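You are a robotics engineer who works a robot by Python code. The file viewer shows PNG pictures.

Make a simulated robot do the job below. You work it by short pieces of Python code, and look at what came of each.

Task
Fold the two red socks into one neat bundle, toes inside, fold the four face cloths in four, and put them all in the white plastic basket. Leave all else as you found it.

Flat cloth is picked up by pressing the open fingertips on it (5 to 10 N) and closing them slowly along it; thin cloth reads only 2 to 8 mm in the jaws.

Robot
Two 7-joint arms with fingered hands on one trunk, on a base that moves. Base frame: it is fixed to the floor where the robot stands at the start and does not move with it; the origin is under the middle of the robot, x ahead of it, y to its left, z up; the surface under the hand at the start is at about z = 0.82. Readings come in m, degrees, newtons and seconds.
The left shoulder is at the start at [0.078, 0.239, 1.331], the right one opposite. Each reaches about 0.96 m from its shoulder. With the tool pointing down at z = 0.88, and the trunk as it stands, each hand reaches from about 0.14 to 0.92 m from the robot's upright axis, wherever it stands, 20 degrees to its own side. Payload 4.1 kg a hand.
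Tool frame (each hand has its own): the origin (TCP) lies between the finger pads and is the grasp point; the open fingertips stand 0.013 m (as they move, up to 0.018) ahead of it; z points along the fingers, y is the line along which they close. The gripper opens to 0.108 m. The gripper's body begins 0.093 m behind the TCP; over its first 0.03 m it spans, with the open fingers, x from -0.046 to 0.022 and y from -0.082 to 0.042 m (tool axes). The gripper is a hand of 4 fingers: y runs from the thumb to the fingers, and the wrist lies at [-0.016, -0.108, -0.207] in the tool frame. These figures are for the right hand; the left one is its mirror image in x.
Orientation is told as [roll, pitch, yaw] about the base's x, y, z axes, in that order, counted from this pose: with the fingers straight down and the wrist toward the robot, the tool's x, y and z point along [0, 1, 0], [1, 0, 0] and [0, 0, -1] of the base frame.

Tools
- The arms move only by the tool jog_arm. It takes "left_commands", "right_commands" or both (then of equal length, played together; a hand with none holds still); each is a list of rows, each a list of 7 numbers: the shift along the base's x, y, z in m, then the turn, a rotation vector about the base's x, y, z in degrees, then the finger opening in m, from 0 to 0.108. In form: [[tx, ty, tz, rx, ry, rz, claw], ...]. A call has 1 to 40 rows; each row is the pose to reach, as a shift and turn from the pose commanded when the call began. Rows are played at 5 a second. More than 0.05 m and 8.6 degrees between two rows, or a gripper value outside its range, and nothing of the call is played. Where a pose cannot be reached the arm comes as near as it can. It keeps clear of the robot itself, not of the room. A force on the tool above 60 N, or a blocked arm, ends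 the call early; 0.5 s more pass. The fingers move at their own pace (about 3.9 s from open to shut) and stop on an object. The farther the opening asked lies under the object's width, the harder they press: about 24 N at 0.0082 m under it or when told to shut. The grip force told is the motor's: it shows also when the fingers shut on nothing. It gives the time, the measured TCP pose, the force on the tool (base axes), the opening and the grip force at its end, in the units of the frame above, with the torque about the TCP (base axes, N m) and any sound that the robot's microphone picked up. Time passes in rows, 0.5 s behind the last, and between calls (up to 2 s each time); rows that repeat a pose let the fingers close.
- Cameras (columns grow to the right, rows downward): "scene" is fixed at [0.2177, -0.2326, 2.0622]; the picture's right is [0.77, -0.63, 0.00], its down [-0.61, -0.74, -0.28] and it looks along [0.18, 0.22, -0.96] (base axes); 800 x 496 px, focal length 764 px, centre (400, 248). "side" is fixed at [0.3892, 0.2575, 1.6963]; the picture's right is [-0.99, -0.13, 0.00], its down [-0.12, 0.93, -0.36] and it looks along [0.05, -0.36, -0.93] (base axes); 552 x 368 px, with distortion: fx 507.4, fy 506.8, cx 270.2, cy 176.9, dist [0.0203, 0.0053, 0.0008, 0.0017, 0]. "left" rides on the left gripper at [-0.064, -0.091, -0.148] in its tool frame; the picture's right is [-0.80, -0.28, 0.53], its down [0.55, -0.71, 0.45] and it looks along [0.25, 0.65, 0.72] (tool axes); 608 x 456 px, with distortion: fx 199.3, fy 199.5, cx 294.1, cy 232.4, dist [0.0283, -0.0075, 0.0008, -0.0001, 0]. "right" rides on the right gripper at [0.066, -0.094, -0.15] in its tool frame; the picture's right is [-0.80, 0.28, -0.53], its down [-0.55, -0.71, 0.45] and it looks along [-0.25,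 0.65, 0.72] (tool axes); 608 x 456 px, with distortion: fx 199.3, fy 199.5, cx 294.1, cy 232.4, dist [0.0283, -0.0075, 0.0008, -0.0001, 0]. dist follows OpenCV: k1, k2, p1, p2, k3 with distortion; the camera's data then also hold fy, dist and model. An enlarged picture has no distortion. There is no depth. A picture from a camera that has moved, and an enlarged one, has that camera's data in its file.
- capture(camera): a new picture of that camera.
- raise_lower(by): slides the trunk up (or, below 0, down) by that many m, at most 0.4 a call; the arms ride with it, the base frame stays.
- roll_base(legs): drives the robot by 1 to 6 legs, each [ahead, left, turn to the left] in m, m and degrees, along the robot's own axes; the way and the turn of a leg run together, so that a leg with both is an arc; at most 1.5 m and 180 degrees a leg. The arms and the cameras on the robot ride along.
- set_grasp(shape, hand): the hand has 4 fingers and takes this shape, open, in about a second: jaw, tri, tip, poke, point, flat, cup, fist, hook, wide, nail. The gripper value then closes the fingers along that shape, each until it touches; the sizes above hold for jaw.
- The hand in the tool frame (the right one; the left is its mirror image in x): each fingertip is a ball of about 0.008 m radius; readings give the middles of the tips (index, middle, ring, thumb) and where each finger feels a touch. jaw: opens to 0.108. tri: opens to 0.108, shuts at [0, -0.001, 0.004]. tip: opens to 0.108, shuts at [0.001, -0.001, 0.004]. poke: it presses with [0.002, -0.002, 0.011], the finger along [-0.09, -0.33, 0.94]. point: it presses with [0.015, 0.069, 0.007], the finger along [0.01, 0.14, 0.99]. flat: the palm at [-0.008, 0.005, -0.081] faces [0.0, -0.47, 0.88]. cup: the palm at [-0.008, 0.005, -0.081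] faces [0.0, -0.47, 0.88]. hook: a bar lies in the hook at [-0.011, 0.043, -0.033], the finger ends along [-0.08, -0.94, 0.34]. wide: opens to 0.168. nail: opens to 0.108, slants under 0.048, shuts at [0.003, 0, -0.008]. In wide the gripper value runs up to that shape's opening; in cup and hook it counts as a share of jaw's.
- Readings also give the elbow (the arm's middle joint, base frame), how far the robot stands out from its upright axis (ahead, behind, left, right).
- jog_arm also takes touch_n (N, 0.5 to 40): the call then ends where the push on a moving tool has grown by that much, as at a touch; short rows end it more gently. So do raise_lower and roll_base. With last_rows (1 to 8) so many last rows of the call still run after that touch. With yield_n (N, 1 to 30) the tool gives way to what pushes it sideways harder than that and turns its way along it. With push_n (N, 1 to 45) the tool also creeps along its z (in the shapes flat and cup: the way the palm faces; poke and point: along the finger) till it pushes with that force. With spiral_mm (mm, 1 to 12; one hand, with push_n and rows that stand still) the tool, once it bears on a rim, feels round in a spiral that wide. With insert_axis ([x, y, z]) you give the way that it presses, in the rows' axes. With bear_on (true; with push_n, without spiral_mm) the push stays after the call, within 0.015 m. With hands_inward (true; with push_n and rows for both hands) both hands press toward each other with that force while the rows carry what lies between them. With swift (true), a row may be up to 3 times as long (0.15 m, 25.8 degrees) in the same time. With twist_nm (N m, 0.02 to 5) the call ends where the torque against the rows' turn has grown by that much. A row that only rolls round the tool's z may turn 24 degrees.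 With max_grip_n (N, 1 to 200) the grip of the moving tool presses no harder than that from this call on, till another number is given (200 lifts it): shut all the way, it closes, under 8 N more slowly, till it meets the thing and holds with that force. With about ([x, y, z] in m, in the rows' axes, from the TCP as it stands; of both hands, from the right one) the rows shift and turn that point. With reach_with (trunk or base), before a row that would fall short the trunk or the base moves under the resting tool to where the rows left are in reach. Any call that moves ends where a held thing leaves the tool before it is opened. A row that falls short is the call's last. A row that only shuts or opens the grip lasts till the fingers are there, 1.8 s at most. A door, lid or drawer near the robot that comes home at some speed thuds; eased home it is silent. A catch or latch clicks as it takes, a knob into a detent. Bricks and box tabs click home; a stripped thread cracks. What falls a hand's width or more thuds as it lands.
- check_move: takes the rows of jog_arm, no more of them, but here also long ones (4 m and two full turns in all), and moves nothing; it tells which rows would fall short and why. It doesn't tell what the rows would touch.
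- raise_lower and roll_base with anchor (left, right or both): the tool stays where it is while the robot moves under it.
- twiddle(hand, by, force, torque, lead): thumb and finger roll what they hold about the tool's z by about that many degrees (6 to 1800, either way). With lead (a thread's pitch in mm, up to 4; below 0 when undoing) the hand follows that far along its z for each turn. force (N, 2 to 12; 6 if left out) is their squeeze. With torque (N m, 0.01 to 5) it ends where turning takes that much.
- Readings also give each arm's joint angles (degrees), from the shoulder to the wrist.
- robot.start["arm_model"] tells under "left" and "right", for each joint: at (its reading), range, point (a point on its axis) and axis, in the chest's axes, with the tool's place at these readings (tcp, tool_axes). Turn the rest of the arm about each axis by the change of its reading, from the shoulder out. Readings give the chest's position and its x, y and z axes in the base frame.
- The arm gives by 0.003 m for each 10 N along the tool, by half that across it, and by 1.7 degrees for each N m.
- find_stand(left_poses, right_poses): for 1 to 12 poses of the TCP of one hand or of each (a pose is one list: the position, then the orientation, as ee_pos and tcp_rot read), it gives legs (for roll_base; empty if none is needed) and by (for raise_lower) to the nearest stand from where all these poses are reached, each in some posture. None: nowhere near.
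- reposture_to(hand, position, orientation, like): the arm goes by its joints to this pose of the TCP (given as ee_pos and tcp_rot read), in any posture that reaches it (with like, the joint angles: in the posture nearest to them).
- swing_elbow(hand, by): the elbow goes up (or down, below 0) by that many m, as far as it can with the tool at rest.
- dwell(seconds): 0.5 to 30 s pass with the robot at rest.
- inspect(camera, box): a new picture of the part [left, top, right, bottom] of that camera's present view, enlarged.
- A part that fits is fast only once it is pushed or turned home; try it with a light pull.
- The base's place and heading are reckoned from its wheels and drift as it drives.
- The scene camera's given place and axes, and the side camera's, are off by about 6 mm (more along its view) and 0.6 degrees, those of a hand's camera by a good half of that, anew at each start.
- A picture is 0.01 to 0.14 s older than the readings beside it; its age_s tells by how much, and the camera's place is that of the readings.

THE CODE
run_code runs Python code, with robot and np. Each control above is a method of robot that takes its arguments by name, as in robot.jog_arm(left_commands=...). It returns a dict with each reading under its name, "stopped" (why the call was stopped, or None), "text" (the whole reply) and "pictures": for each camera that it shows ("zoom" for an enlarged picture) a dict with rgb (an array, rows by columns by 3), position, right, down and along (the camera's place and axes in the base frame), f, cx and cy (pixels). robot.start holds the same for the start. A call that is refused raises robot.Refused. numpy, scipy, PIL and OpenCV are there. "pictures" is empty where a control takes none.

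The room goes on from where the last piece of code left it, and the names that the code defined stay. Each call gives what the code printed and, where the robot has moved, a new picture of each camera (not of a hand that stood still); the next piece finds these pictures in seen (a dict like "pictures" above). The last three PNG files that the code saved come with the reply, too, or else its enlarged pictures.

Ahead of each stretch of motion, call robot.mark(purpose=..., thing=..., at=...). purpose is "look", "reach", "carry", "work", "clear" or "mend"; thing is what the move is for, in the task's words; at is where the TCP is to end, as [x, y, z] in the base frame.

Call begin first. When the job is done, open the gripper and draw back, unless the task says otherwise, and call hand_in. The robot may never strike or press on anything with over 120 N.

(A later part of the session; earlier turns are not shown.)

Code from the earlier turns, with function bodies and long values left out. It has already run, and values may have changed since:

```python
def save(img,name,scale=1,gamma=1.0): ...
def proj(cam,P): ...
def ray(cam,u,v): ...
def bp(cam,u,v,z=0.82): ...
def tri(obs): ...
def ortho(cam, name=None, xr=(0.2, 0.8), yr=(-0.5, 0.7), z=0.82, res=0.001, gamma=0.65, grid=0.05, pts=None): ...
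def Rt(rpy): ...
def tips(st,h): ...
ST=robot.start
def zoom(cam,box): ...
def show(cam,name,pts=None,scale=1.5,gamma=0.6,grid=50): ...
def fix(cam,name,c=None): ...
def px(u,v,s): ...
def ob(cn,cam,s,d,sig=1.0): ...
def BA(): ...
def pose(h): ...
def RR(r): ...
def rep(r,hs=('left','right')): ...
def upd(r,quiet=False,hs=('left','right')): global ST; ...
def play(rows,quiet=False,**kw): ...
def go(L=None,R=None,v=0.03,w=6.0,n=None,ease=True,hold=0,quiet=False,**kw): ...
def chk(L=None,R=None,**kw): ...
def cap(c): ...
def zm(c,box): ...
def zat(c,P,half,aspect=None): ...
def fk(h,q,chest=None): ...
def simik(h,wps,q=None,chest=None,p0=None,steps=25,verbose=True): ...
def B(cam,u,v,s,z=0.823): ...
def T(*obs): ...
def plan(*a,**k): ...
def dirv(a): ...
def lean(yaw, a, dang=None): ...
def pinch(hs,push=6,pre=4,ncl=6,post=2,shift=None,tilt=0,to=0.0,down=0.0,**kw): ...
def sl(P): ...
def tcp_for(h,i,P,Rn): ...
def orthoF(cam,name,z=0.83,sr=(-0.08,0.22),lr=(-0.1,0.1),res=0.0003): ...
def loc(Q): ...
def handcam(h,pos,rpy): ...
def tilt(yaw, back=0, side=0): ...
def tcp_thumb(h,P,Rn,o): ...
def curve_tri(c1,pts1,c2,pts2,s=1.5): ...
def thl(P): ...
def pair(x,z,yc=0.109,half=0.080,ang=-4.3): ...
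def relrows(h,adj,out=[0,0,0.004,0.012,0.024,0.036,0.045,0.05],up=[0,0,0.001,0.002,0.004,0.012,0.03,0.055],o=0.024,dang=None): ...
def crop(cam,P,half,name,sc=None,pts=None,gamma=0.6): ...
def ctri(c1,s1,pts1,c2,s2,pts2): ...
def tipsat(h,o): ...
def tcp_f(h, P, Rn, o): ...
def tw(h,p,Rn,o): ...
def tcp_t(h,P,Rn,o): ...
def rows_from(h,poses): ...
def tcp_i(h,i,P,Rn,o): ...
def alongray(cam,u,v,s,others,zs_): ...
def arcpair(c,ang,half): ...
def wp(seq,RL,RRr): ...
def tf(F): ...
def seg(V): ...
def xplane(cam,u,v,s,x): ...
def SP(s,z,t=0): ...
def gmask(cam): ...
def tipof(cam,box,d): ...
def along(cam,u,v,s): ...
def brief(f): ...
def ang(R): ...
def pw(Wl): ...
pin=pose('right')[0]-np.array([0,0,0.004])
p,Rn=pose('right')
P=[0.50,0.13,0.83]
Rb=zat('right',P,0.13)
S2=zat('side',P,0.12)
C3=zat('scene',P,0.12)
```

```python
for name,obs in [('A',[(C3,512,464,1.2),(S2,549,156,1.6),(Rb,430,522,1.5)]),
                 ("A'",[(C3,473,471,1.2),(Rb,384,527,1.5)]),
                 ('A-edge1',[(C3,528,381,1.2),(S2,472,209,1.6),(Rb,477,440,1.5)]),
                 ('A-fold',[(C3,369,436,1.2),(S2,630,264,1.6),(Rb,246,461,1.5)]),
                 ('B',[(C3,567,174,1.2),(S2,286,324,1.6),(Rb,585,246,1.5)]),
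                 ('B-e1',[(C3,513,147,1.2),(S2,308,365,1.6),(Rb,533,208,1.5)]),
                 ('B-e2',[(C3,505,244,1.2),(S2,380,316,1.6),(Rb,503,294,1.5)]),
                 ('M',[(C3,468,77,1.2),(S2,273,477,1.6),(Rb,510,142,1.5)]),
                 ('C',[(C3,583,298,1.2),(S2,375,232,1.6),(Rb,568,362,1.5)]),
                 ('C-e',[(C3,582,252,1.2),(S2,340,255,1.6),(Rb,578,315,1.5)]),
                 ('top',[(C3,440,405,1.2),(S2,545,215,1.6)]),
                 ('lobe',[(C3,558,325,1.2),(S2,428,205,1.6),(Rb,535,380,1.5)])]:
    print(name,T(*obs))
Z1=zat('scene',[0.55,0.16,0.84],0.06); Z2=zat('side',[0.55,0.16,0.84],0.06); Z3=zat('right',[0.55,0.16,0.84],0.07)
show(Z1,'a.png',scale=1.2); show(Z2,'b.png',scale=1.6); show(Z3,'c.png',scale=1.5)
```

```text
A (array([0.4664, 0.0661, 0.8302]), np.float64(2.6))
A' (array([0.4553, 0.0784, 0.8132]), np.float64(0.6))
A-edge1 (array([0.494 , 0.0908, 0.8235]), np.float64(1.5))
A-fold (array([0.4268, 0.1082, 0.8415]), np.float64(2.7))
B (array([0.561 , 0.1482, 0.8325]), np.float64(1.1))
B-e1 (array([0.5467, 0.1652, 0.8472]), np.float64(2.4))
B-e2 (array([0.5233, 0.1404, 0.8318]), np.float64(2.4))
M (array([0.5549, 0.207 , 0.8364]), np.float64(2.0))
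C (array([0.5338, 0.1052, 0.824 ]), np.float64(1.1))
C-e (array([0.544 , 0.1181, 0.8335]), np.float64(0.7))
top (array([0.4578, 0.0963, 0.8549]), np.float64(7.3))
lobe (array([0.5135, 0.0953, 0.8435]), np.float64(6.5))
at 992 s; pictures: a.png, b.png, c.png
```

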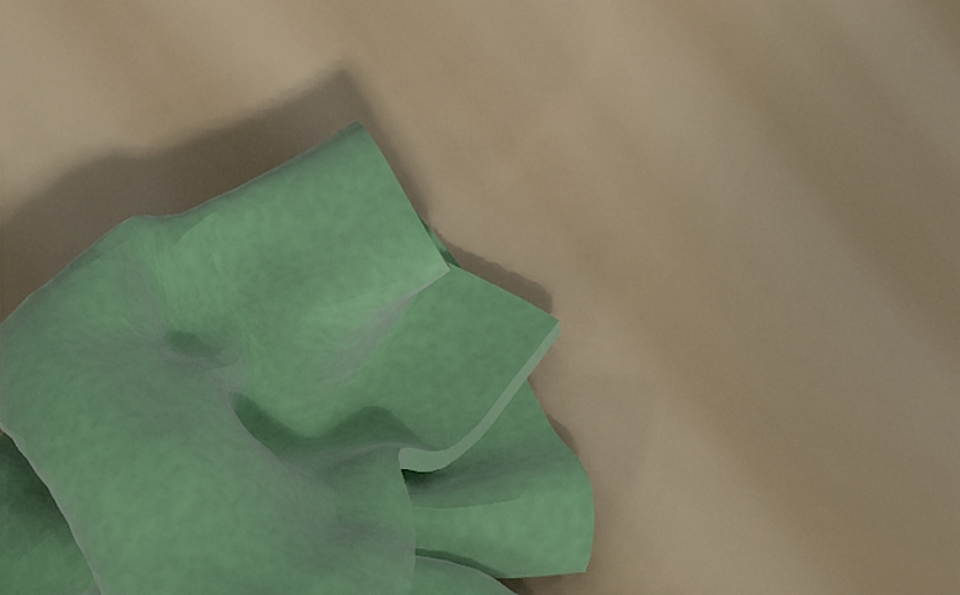

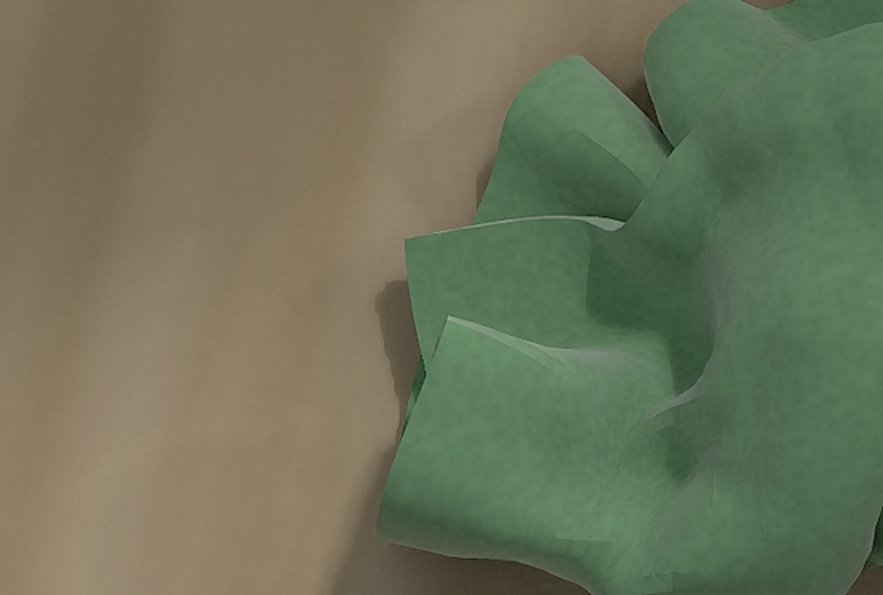

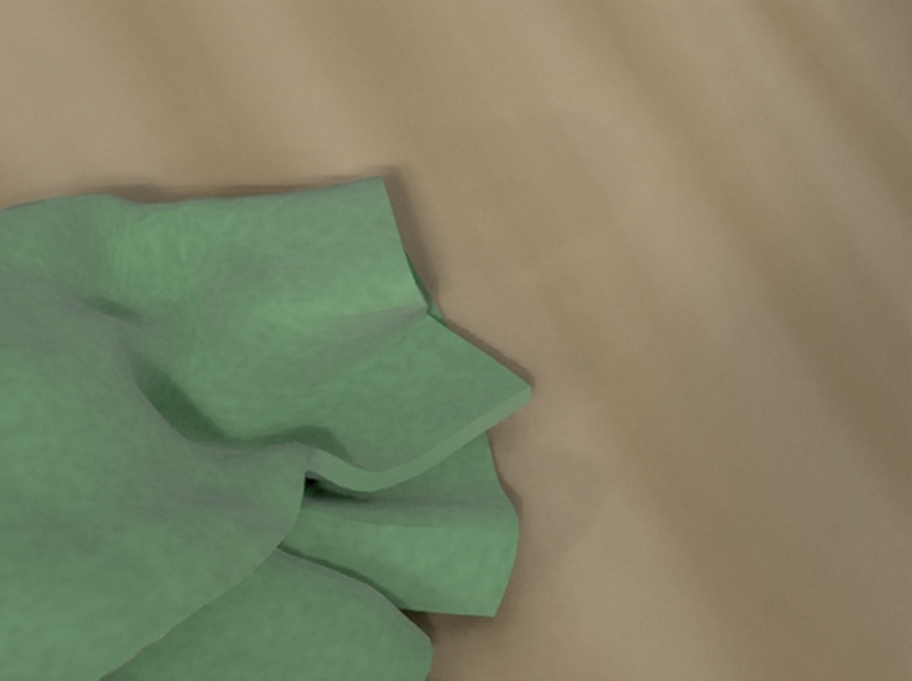

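```python
for name,obs in [('B',[(Z1,558,322,1.2),(Z2,405,239,1.6),(Z3,532,386,1.5)]),
                 ('crest end',[(Z1,450,270,1.2),(Z2,449,317,1.6),(Z3,428,313,1.5)]),
                 ('edge low',[(Z1,440,458,1.2),(Z2,570,216,1.6),(Z3,375,478,1.5)]),
                 ('edge crest',[(Z1,400,450,1.2),(Z2,622,228,1.6),(Z3,308,450,1.5)]),
                 ('M',[(Z1,357,124,1.2),(Z2,378,535,1.6),(Z3,382,178,1.5)]),
                 ('C',[(Z1,586,572,1.2),(Z2,578,55,1.6),(Z3,496,615,1.5)])]:
    print(name,T(*obs))
print(ctri(Z2,1.6,[(412,300),(423,365)],Z1,1.2,[(558,322),(505,292),(455,264),(420,245)]))
print(ctri(Z2,1.6,[(500,338),(560,352)],Z1,1.2,[(450,270),(400,305),(360,345),(325,380)]))
print('lower sheet edge', B(Z1,527,380,1.2,0.823), B(Z2,476,222,1.6,0.823), B(Z3,487,435,1.5,0.823), B(Z1,440,245,1.2,0.823), B(Z2,408,420,1.6,0.823))
for o in [0.0,0.01,0.02,0.03,0.04]: print(o, np.round(tipsat('left',o),4).tolist())
print(pose('left')[0], ST['left_joints'] if 'left_joints' in ST else [k for k in ST if k.startswith('left')])
```

```text
B (array([0.5613, 0.1483, 0.8315]), np.float64(2.6))
crest end (array([0.5468, 0.1648, 0.8463]), np.float64(4.5))
edge low (array([0.5257, 0.1399, 0.8321]), np.float64(7.6))
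edge crest (array([0.5147, 0.1424, 0.8462]), np.float64(1.2))
M (array([0.555 , 0.2067, 0.8374]), np.float64(3.2))
C (array([0.5337, 0.105 , 0.8243]), np.float64(2.0))
(412, 300) [0.557 0.16  0.83 ] 0.0
(423, 365) [0.553 0.173 0.831] 0.0
[[0.5574 0.1601 0.8299]
 [0.5526 0.1727 0.8305]]
(500, 338) [0.535 0.167 0.845] 0.1
(560, 352) [0.524 0.167 0.838] 0.1
[[0.5355 0.167  0.8449]
 [0.5242 0.1674 0.8381]]
lower sheet edge [0.5504 0.1451 0.823 ] [0.5486 0.1419 0.823 ] [0.5513 0.1458 0.823 ] [0.5553 0.1793 0.823 ] [0.5549 0.1832 0.823 ]
0.0 [[-0.0085, 0.008, 0.0037], [0.0095, 0.008, 0.0037], [0.027, 0.008, 0.001], [0.002, -0.009, 0.0027]]
0.01 [[-0.0085, 0.013, 0.0037], [0.0095, 0.013, 0.0037], [0.027, 0.013, 0.001], [0.002, -0.014, 0.0027]]
0.02 [[-0.0085, 0.018, 0.0037], [0.0095, 0.018, 0.0037], [0.027, 0.018, 0.001], [0.002, -0.019, 0.0027]]
0.03 [[-0.0085, 0.023, 0.0037], [0.0095, 0.023, 0.0037], [0.027, 0.023, 0.001], [0.002, -0.024, 0.0027]]
0.04 [[-0.0085, 0.028, 0.0037], [0.0095, 0.028, 0.0037], [0.027, 0.028, 0.001], [0.002, -0.029, 0.0027]]
[0.4802 0.4293 1.0197] ['left_ee_pos', 'left_tcp_rot', 'left_force', 'left_ft_torque', 'left_width', 'left_finger_force', 'left_shape', 'left_fingertips', 'left_joint angles', 'left_elbow', "left joints allow a turn about the tool's z of", 'left_mean force', 'left hand out of reach, approached as far as the arm can']
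at 992 s; pictures: none, as the robot has not moved
```

```python
RG=tilt(-6,6,0); o=0.036
Ph=tcp_t('left',np.array([0.533,0.150,0.862]),RG,o)
WL=[([0.505,0.31,0.985],tilt(-8,2,0),0.036),(Ph+[-0.004,0.025,0.045],RG,o),(Ph,RG,o)]
chk(L=WL)
simik('left',[(w[0],w[1]) for w in WL])
robot.mark(purpose='mend', thing='green face cloth corner', at=[float(x) for x in Ph])
go(L=WL,v=0.032,w=6)
print(tips(ST,'left'))
P=[0.545,0.15,0.835]
Lz=zat('left',P,0.06); Z1=zat('scene',P,0.07); Z3=zat('right',P,0.07)
show(Lz,'a.png',scale=1.5); show(Z1,'b.png',scale=1.2); show(Z3,'c.png',scale=1.5)
```

```text
14 rows
every row is in reach
left fingertips at the last pose, as now bent (base frame): [[0.585, 0.133, 0.855], [0.588, 0.151, 0.855], [0.591, 0.17, 0.859], [0.532, 0.15, 0.862]]
left [0.505 0.31  0.985] err 0.000 q [  3.  44. -25. 126.  22. -74.  35.] elbow [0.114 0.498 1.125] wrist [0.407 0.34  1.196]
left [0.556 0.17  0.907] err 0.000 q [ 14.  26. -39. 107.   9. -77.  42.] elbow [0.194 0.382 1.07 ] wrist [0.472 0.195 1.124]
left [0.56  0.145 0.862] err 0.000 q [ 15.  22. -42.  99.   5. -71.  43.] elbow [0.194 0.357 1.061] wrist [0.476 0.17  1.079]
t 996.0 stopped: None
  left [0.5598, 0.1455, 0.8625] [0.2, 6.1, -6.4] F [-0.7, 0.5, 1.2] w 0.0353 g 0.1 q [14.1, 22.0, -41.6, 99.8, 5.0, -71.1, 42.7]
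  | left joints allow a turn about the tool's z of: [230.0, -80.0]
[[0.5824 0.1332 0.8556]
 [0.5853 0.1522 0.8558]
 [0.5876 0.1691 0.86  ]
 [0.5346 0.15   0.8628]]
at 996 s; pictures: scene, left, side, a.png, b.png, c.png
```

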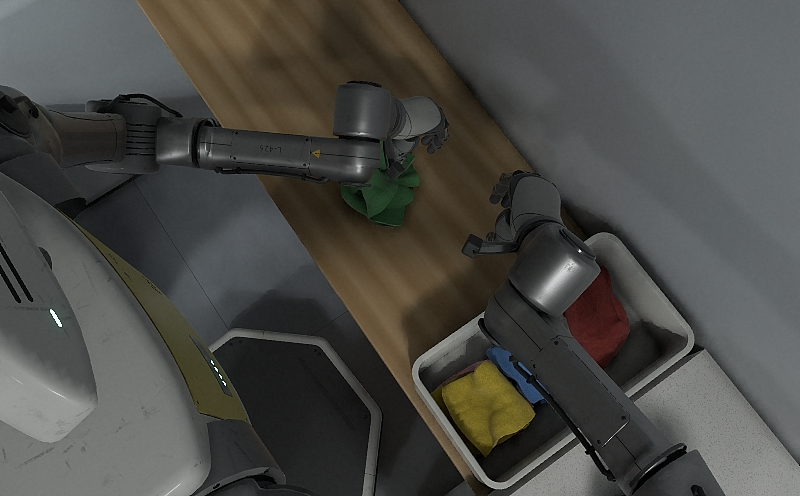

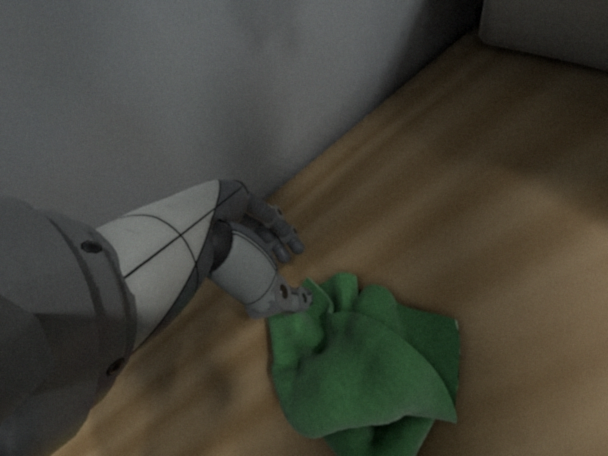

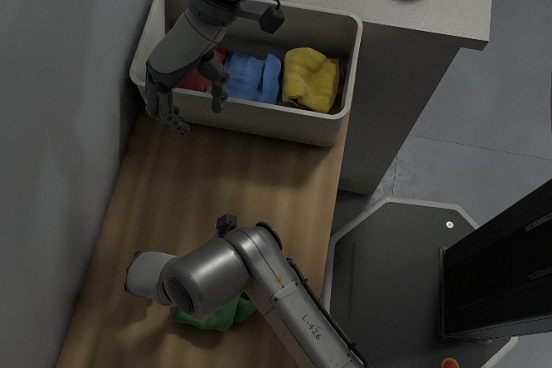

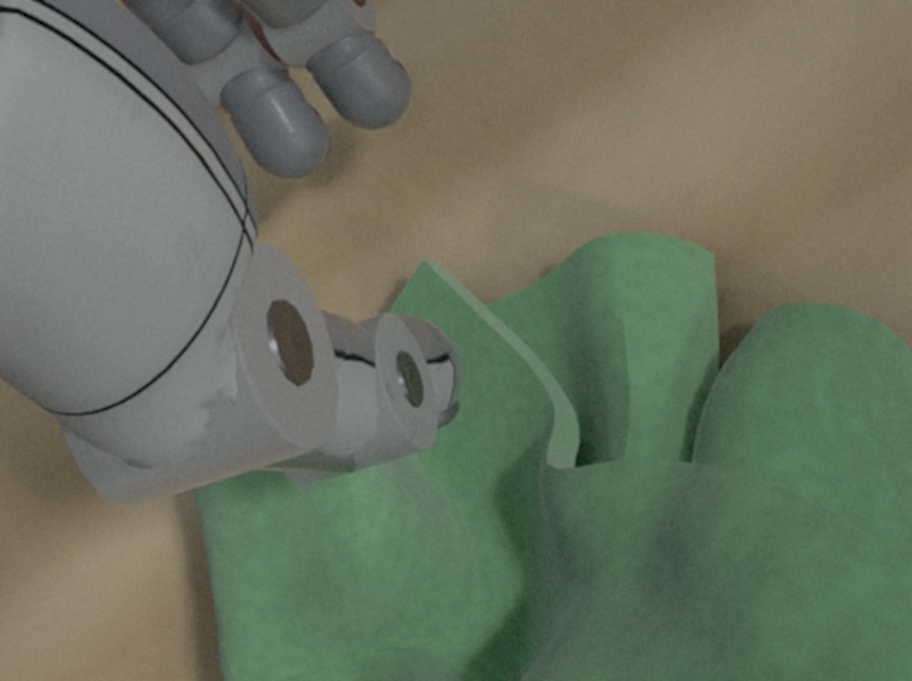

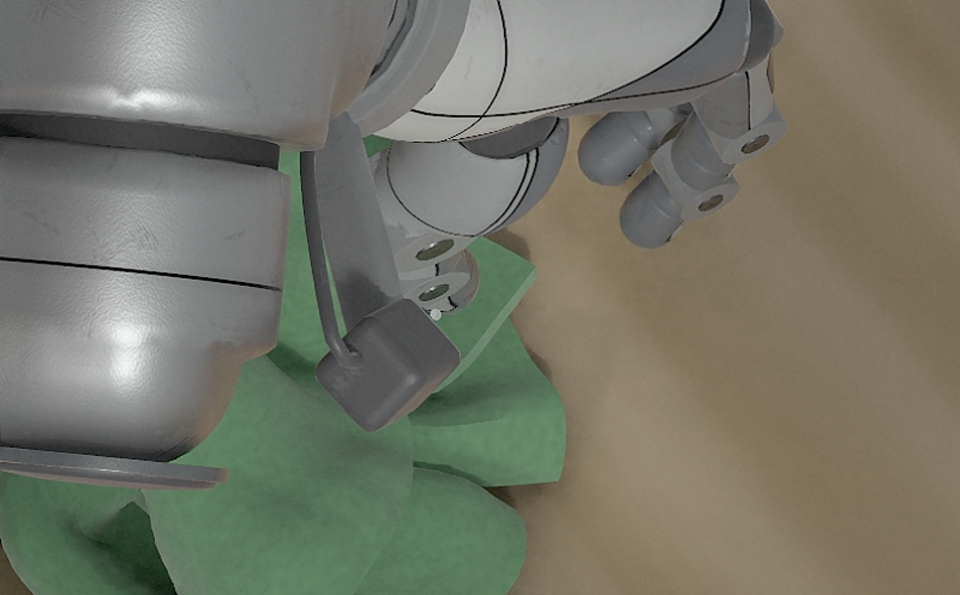

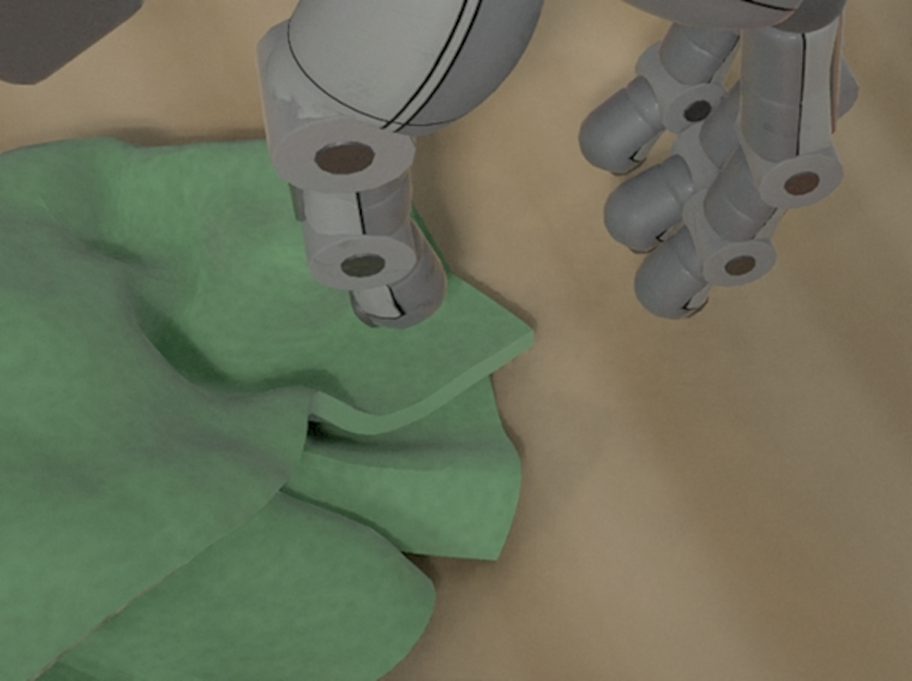

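```python
print('B',T((Lz,428,263,1.5),(Z3,533,337,1.5),(Z1,536,268,1.2)), T((Lz,428,263,1.5),(Z3,533,337,1.5)))
tp=tips(ST,'left')
for nm,cam,s in [('L',Lz,1.5),('R',Z3,1.5),('C',Z1,1.2)]:
    print(nm,[np.round(np.array(proj(cam,t))*s).tolist() for t in tp])
print('index',T((Lz,368,88,1.5),(Z3,672,283,1.5),(Z1,648,218,1.2)),'thumb',T((Z3,402,285,1.5),(Z1,450,282,1.2),(Lz,415,365,1.5)))
```

```text
B (array([0.5623, 0.149 , 0.8286]), np.float64(2.5)) (array([0.5627, 0.1491, 0.8282]), np.float64(2.1))
L [[379.0, 91.0], [292.0, 143.0], [206.0, 183.0], [410.0, 377.0]]
R [[665.0, 283.0], [635.0, 211.0], [608.0, 138.0], [396.0, 277.0]]
C [[650.0, 221.0], [608.0, 155.0], [570.0, 90.0], [446.0, 276.0]]
index (array([0.5837, 0.1341, 0.855 ]), np.float64(3.9)) thumb (array([0.5349, 0.1482, 0.8631]), np.float64(2.0))
at 996 s; pictures: none, as the robot has not moved
```

```python
P1=tcp_t('left',np.array([0.531,0.151,0.846]),RG,o); P2=tcp_t('left',np.array([0.5285,0.154,0.835]),RG,o)
robot.mark(purpose='mend', thing='green face cloth corner', at=[float(x) for x in P2])
play({'left':rows_from('left',[((Ph+P1)/2,RG,o),(P1,RG,o),((P1+P2)/2,RG,o),(P2,RG,o)])})
print(tips(ST,'left'))
P=[0.548,0.15,0.835]
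Lz=zat('left',P,0.05); Z1=zat('scene',P,0.06); Z3=zat('right',P,0.06)
show(Lz,'a.png',scale=1.5); show(Z1,'b.png',scale=1.2); show(Z3,'c.png',scale=1.5)
```

```text
t 997.2 stopped: None
  left [0.5557, 0.1491, 0.836] [0.2, 6.1, -5.9] F [1.2, -0.7, 3.5] w 0.0353 g 0.0 q [12.8, 21.4, -42.0, 96.1, 3.5, -67.1, 43.1]
  | left_touch: [[-0.0137, 0.0262, 0.0129], -, -, -]
  | left joints allow a turn about the tool's z of: [220.0, -80.0]
[[0.5784 0.137  0.8291]
 [0.5812 0.156  0.8293]
 [0.5833 0.1729 0.8335]
 [0.5309 0.1539 0.836 ]]
at 997 s; pictures: scene, left, side, a.png, b.png, c.png
```

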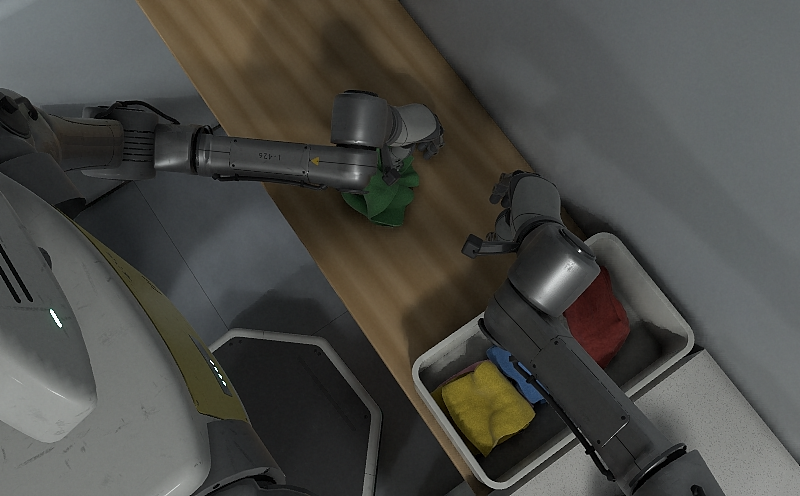

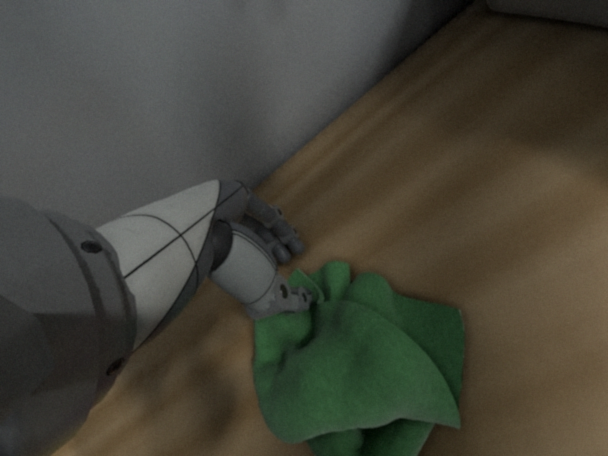

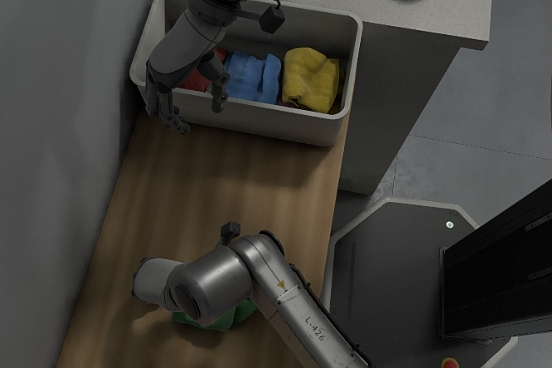

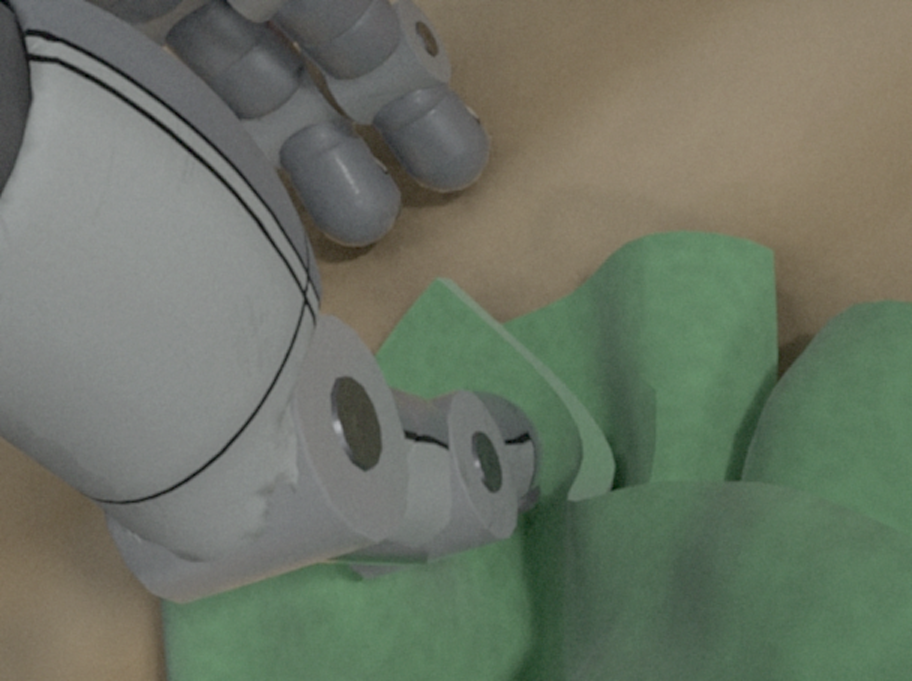

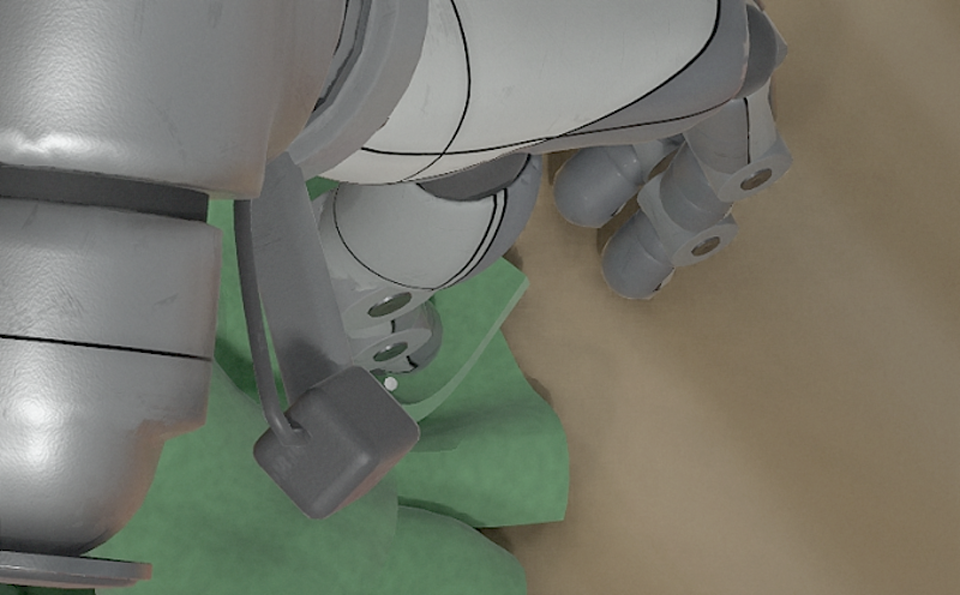

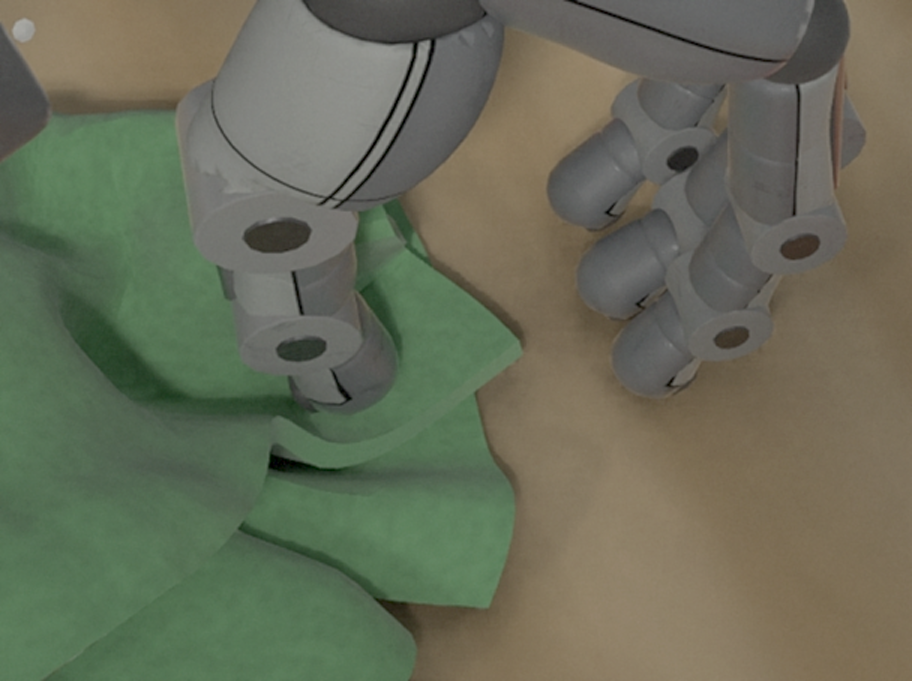

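```python
print('B',T((Lz,440,279,1.5),(Z3,520,348,1.5),(Z1,528,282,1.2)), T((Lz,440,279,1.5),(Z3,520,348,1.5)))
print('crest',B(Z3,405,245,1.5,0.845))
```

```text
B (array([0.5593, 0.148 , 0.8302]), np.float64(5.3)) (array([0.5604, 0.1489, 0.8286]), np.float64(3.9))
crest [0.5469 0.1651 0.845 ]
at 997 s; pictures: none, as the robot has not moved
```

```python
Pt=np.array([0.5285,0.1545,0.8345])
seq=[(0.030,6.0),(0.025,6.5),(0.020,7),(0.020,6),(0.016,-1),(0.016,-6),(0.012,-12),(0.012,-14)]
poses=[(tcp_t('left',Pt,tilt(-6,a,0),oo),tilt(-6,a,0),oo) for oo,a in seq]
robot.mark(purpose='mend', thing='green face cloth corner', at=[float(x) for x in poses[-1][0]])
play({'left':rows_from('left',poses)})
print(tips(ST,'left'))
Lz=zat('left',P,0.05); Z1=zat('scene',P,0.06); Z3=zat('right',P,0.06)
show(Lz,'a.png',scale=1.5); show(Z1,'b.png',scale=1.2); show(Z3,'c.png',scale=1.5)
```

```text
t 999.4 stopped: None
  left [0.5419, 0.1514, 0.84] [-0.4, -14.1, -5.8] F [0.2, 0.2, 1.8] w 0.0084 g 1.3 q [0.2, 20.1, -40.0, 96.8, -22.7, -44.8, 52.4]
  | left joints allow a turn about the tool's z of: [340.0, -50.0]
[[0.5509 0.1416 0.8386]
 [0.5557 0.1601 0.8391]
 [0.5516 0.1773 0.8414]
 [0.5345 0.1509 0.8369]]
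at 999 s; pictures: scene, left, side, a.png, b.png, c.png
```

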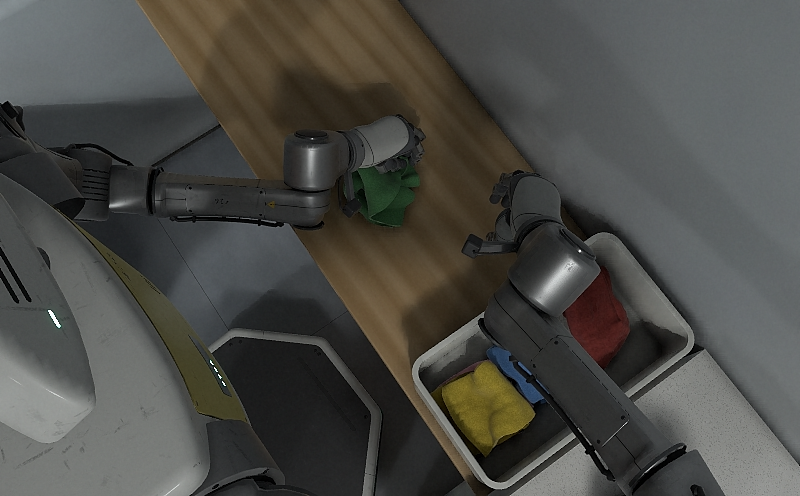

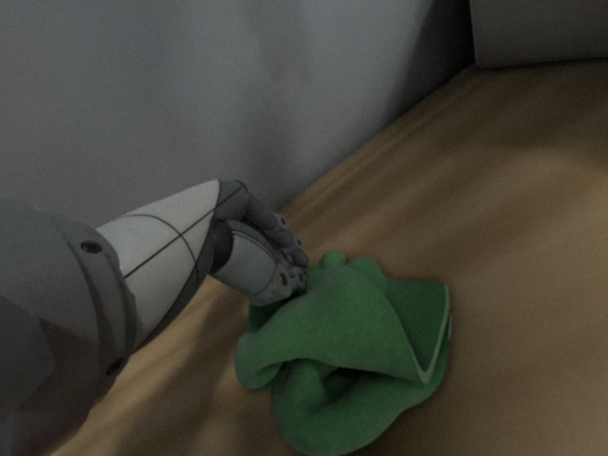

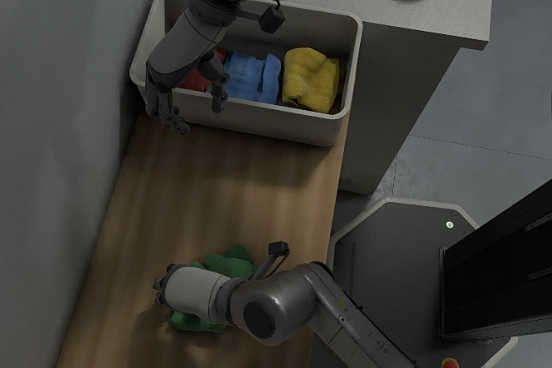

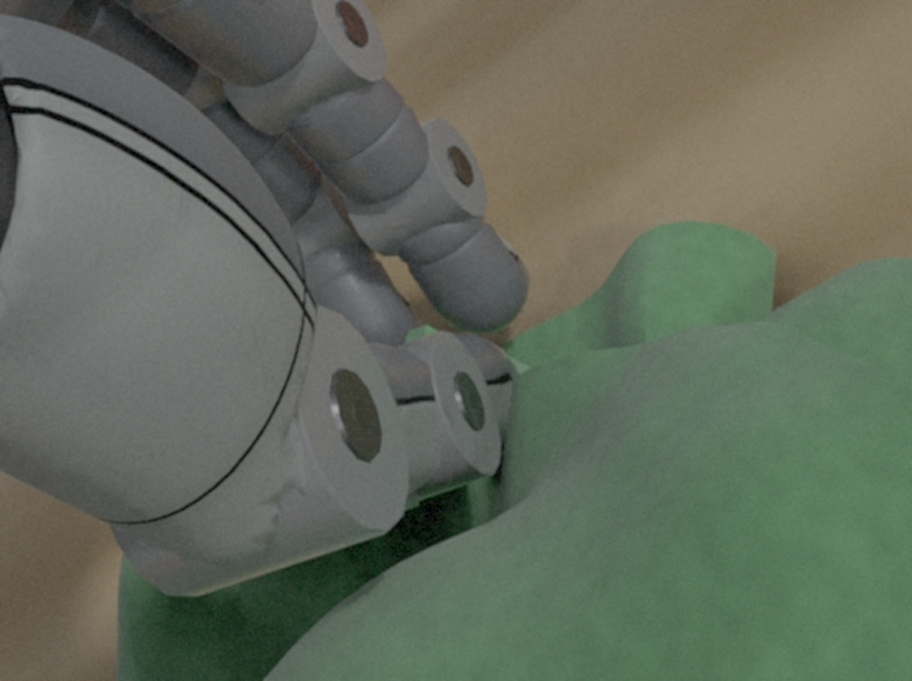

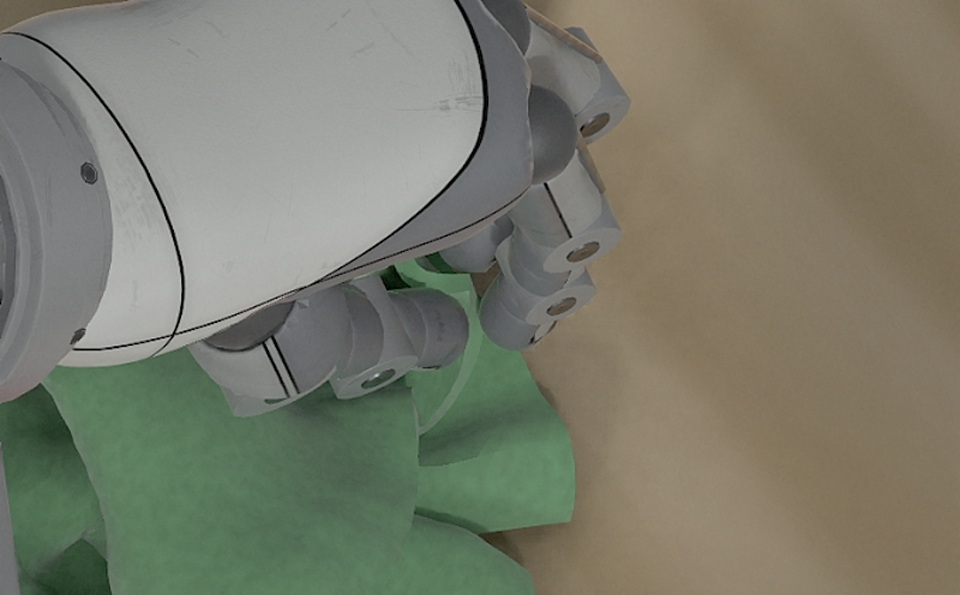

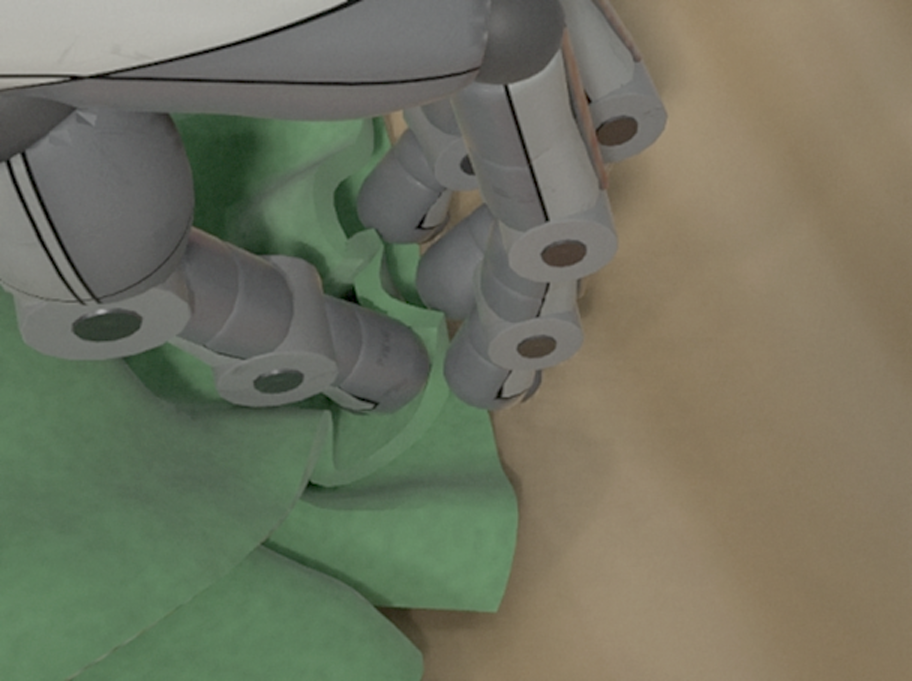

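```python
Pa=np.array([0.527,0.156,0.8355]); Pb=np.array([0.5245,0.157,0.8355])
poses=[(tcp_t('left',Pa,tilt(-6,-8,0),0.012),tilt(-6,-8,0),0.012),(tcp_t('left',Pb,tilt(-6,-1,0),0.012),tilt(-6,-1,0),0.012),(tcp_t('left',Pb,tilt(-6,5,0),0.012),tilt(-6,5,0),0.012)]
pc=poses[-1][0]; Rn=tilt(-6,5,0)
poses+=[(pc,Rn,0.012),(pc,Rn,0.0),(pc,Rn,0.0),(pc,Rn,0.0),(pc+[0,0,0.006],Rn,0.0),(pc+[0,0.001,0.018],Rn,0.0),(pc+[0,0.003,0.034],Rn,0.0)]
play({'left':rows_from('left',poses)})
print(tips(ST,'left'))
P=[0.54,0.155,0.86]
Lz=zat('left',P,0.06); Z1=zat('scene',P,0.07); Z3=zat('right',P,0.07)
show(Lz,'a.png',scale=1.5); show(Z1,'b.png',scale=1.2); show(Z3,'c.png',scale=1.5)
```

```text
t 1002.4 stopped: None
  left [0.5392, 0.1562, 0.8712] [-0.2, 4.8, -6.3] F [0.1, -0.8, 1.1] w 0.0038 g 23.7 q [10.9, 24.3, -41.6, 104.9, 3.7, -71.2, 43.5]
  | left joints allow a turn about the tool's z of: [240.0, -80.0]
[[0.5465 0.152  0.8661]
 [0.549  0.1665 0.8677]
 [0.5461 0.1828 0.8702]
 [0.5377 0.1548 0.8715]]
at 1002 s; pictures: scene, left, side, a.png, b.png, c.png
```

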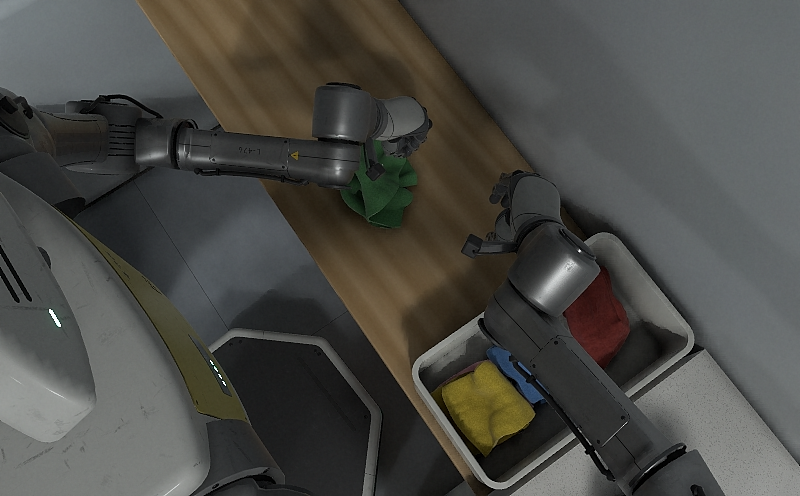

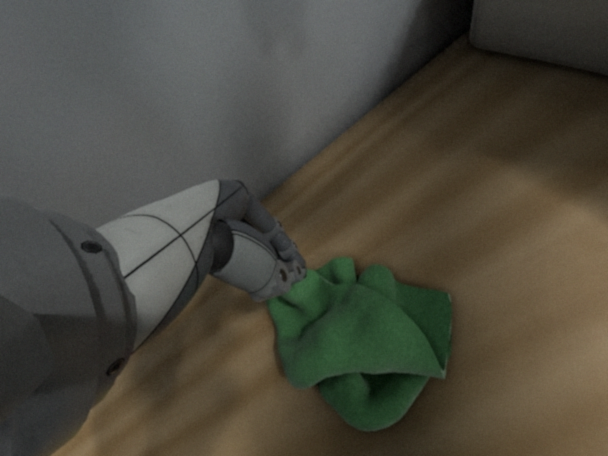

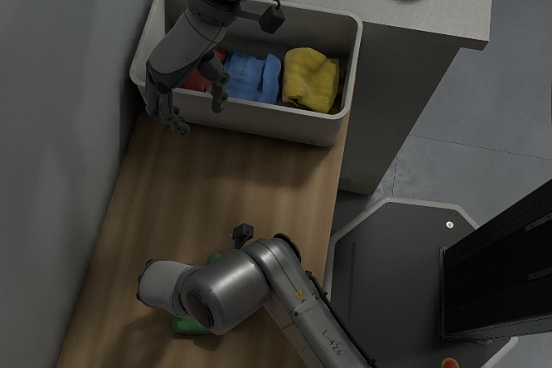

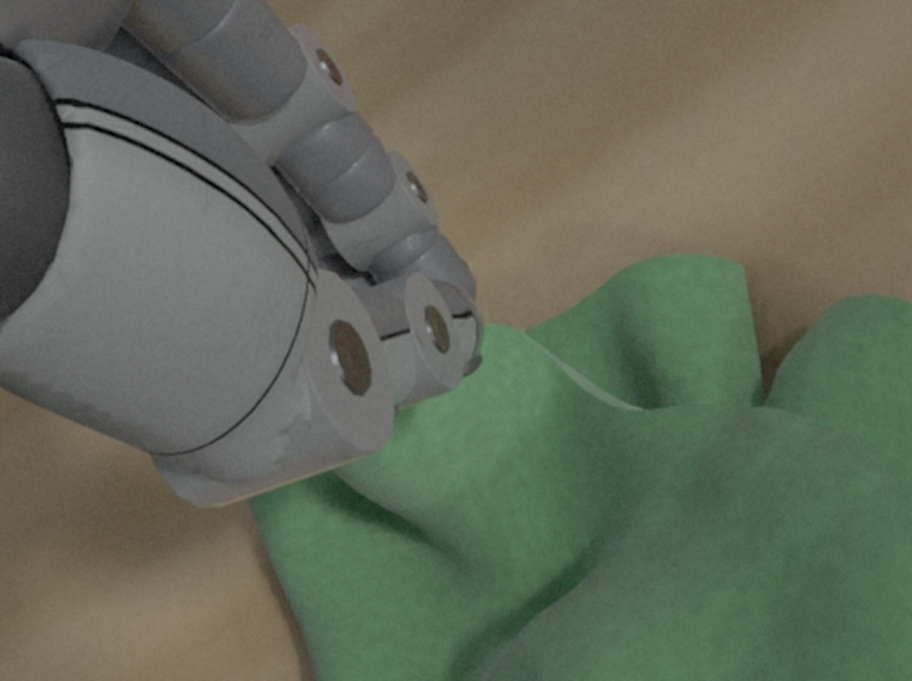

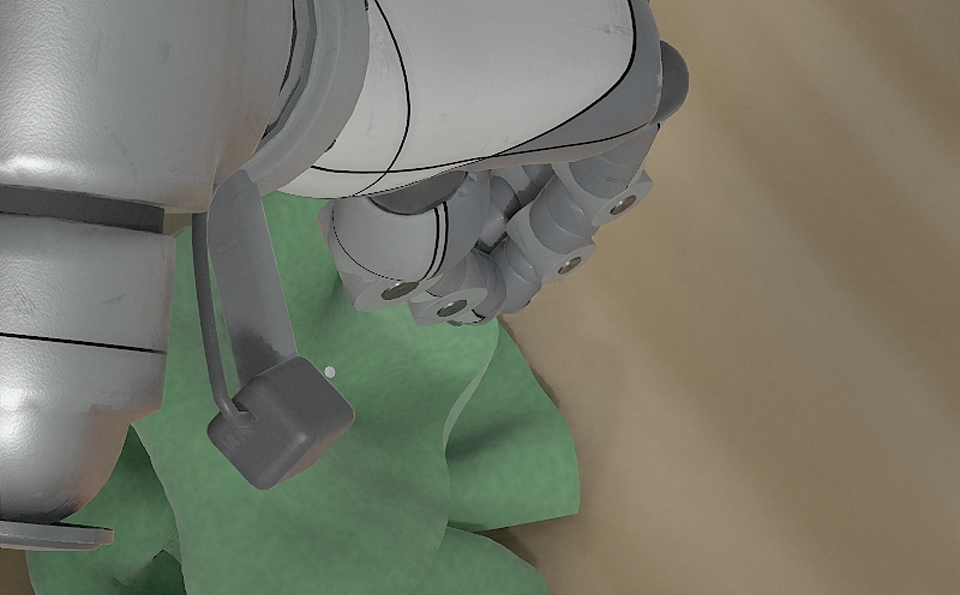

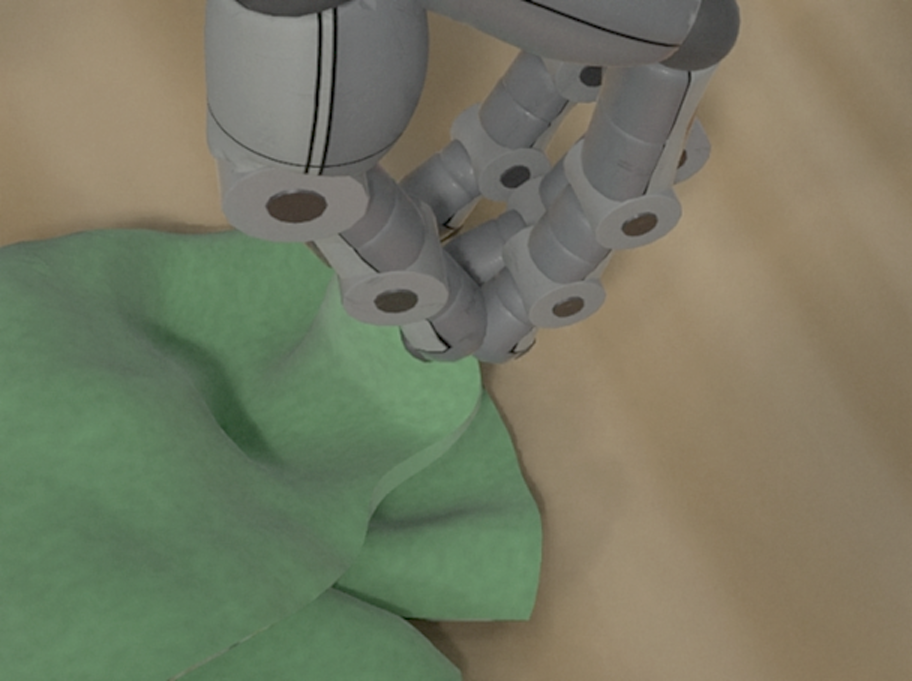

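```python
P=[0.543,0.16,0.87]
Z1=zat('scene',P,0.03); Z3=zat('right',P,0.035); Z2=zat('side',P,0.05)
show(Z2,'a.png',scale=1.5); show(Z1,'b.png',scale=1.2); show(Z3,'c.png',scale=1.5)
print(ST['text'] if 'text' in ST else '')
```

```text
t: 1002.4
left_ee_pos: [0.5392, 0.1562, 0.8712]
left_tcp_rot: [-0.2, 4.8, -6.3]
left_force: [0.1, -0.8, 1.1]
left_ft_torque: [0.23, 0.21, -0.01]
left_width: 0.0038
left_finger_force: 23.7
left_shape: jaw
left_fingertips: [[-0.0034, 0.0081, 0.0044], [0.0113, 0.0089, 0.0027], [0.0272, 0.004, 0.0006], [-0.0016, -0.0014, -0.0002]]
left_joint angles: [10.9, 24.3, -41.6, 104.9, 3.7, -71.2, 43.5]
left_elbow: [0.17, 0.374, 1.06]
right_ee_pos: [0.5297, -0.0615, 1.0504]
right_tcp_rot: [14.8, 0.1, 34.9]
right_force: [-2.4, -1.6, 0.5]
right_ft_torque: [0.3, -0.17, -0.19]
right_width: 0.0378
right_finger_force: 0.0
right_shape: jaw
right_fingertips: [[0.0083, 0.0268, 0.0042], [-0.0093, 0.0281, 0.0039], [-0.0285, 0.0282, 0.0017], [-0.0023, -0.0276, 0.0028]]
right_joint angles: [62.1, 56.7, -90.5, 124.5, 31.5, -39.7, 74.7]
right_elbow: [0.368, -0.489, 1.342]
left joints allow a turn about the tool's z of: [240.0, -80.0]
trunk travel left (down, up): [-0.914, 0.026]
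robot x, y, heading: [0.001, 0.0007, -0.1]
stands out: [0.61, 0.29, 0.45, 0.57]
chest position: [0.0049, -0.0003, 1.4065]
chest axes: [[1.0, 0.0, -0.0034], [0.0, 1.0, 0.0002], [0.0034, -0.0002, 1.0]]
at 1002 s; pictures: a.png, b.png, c.png
```

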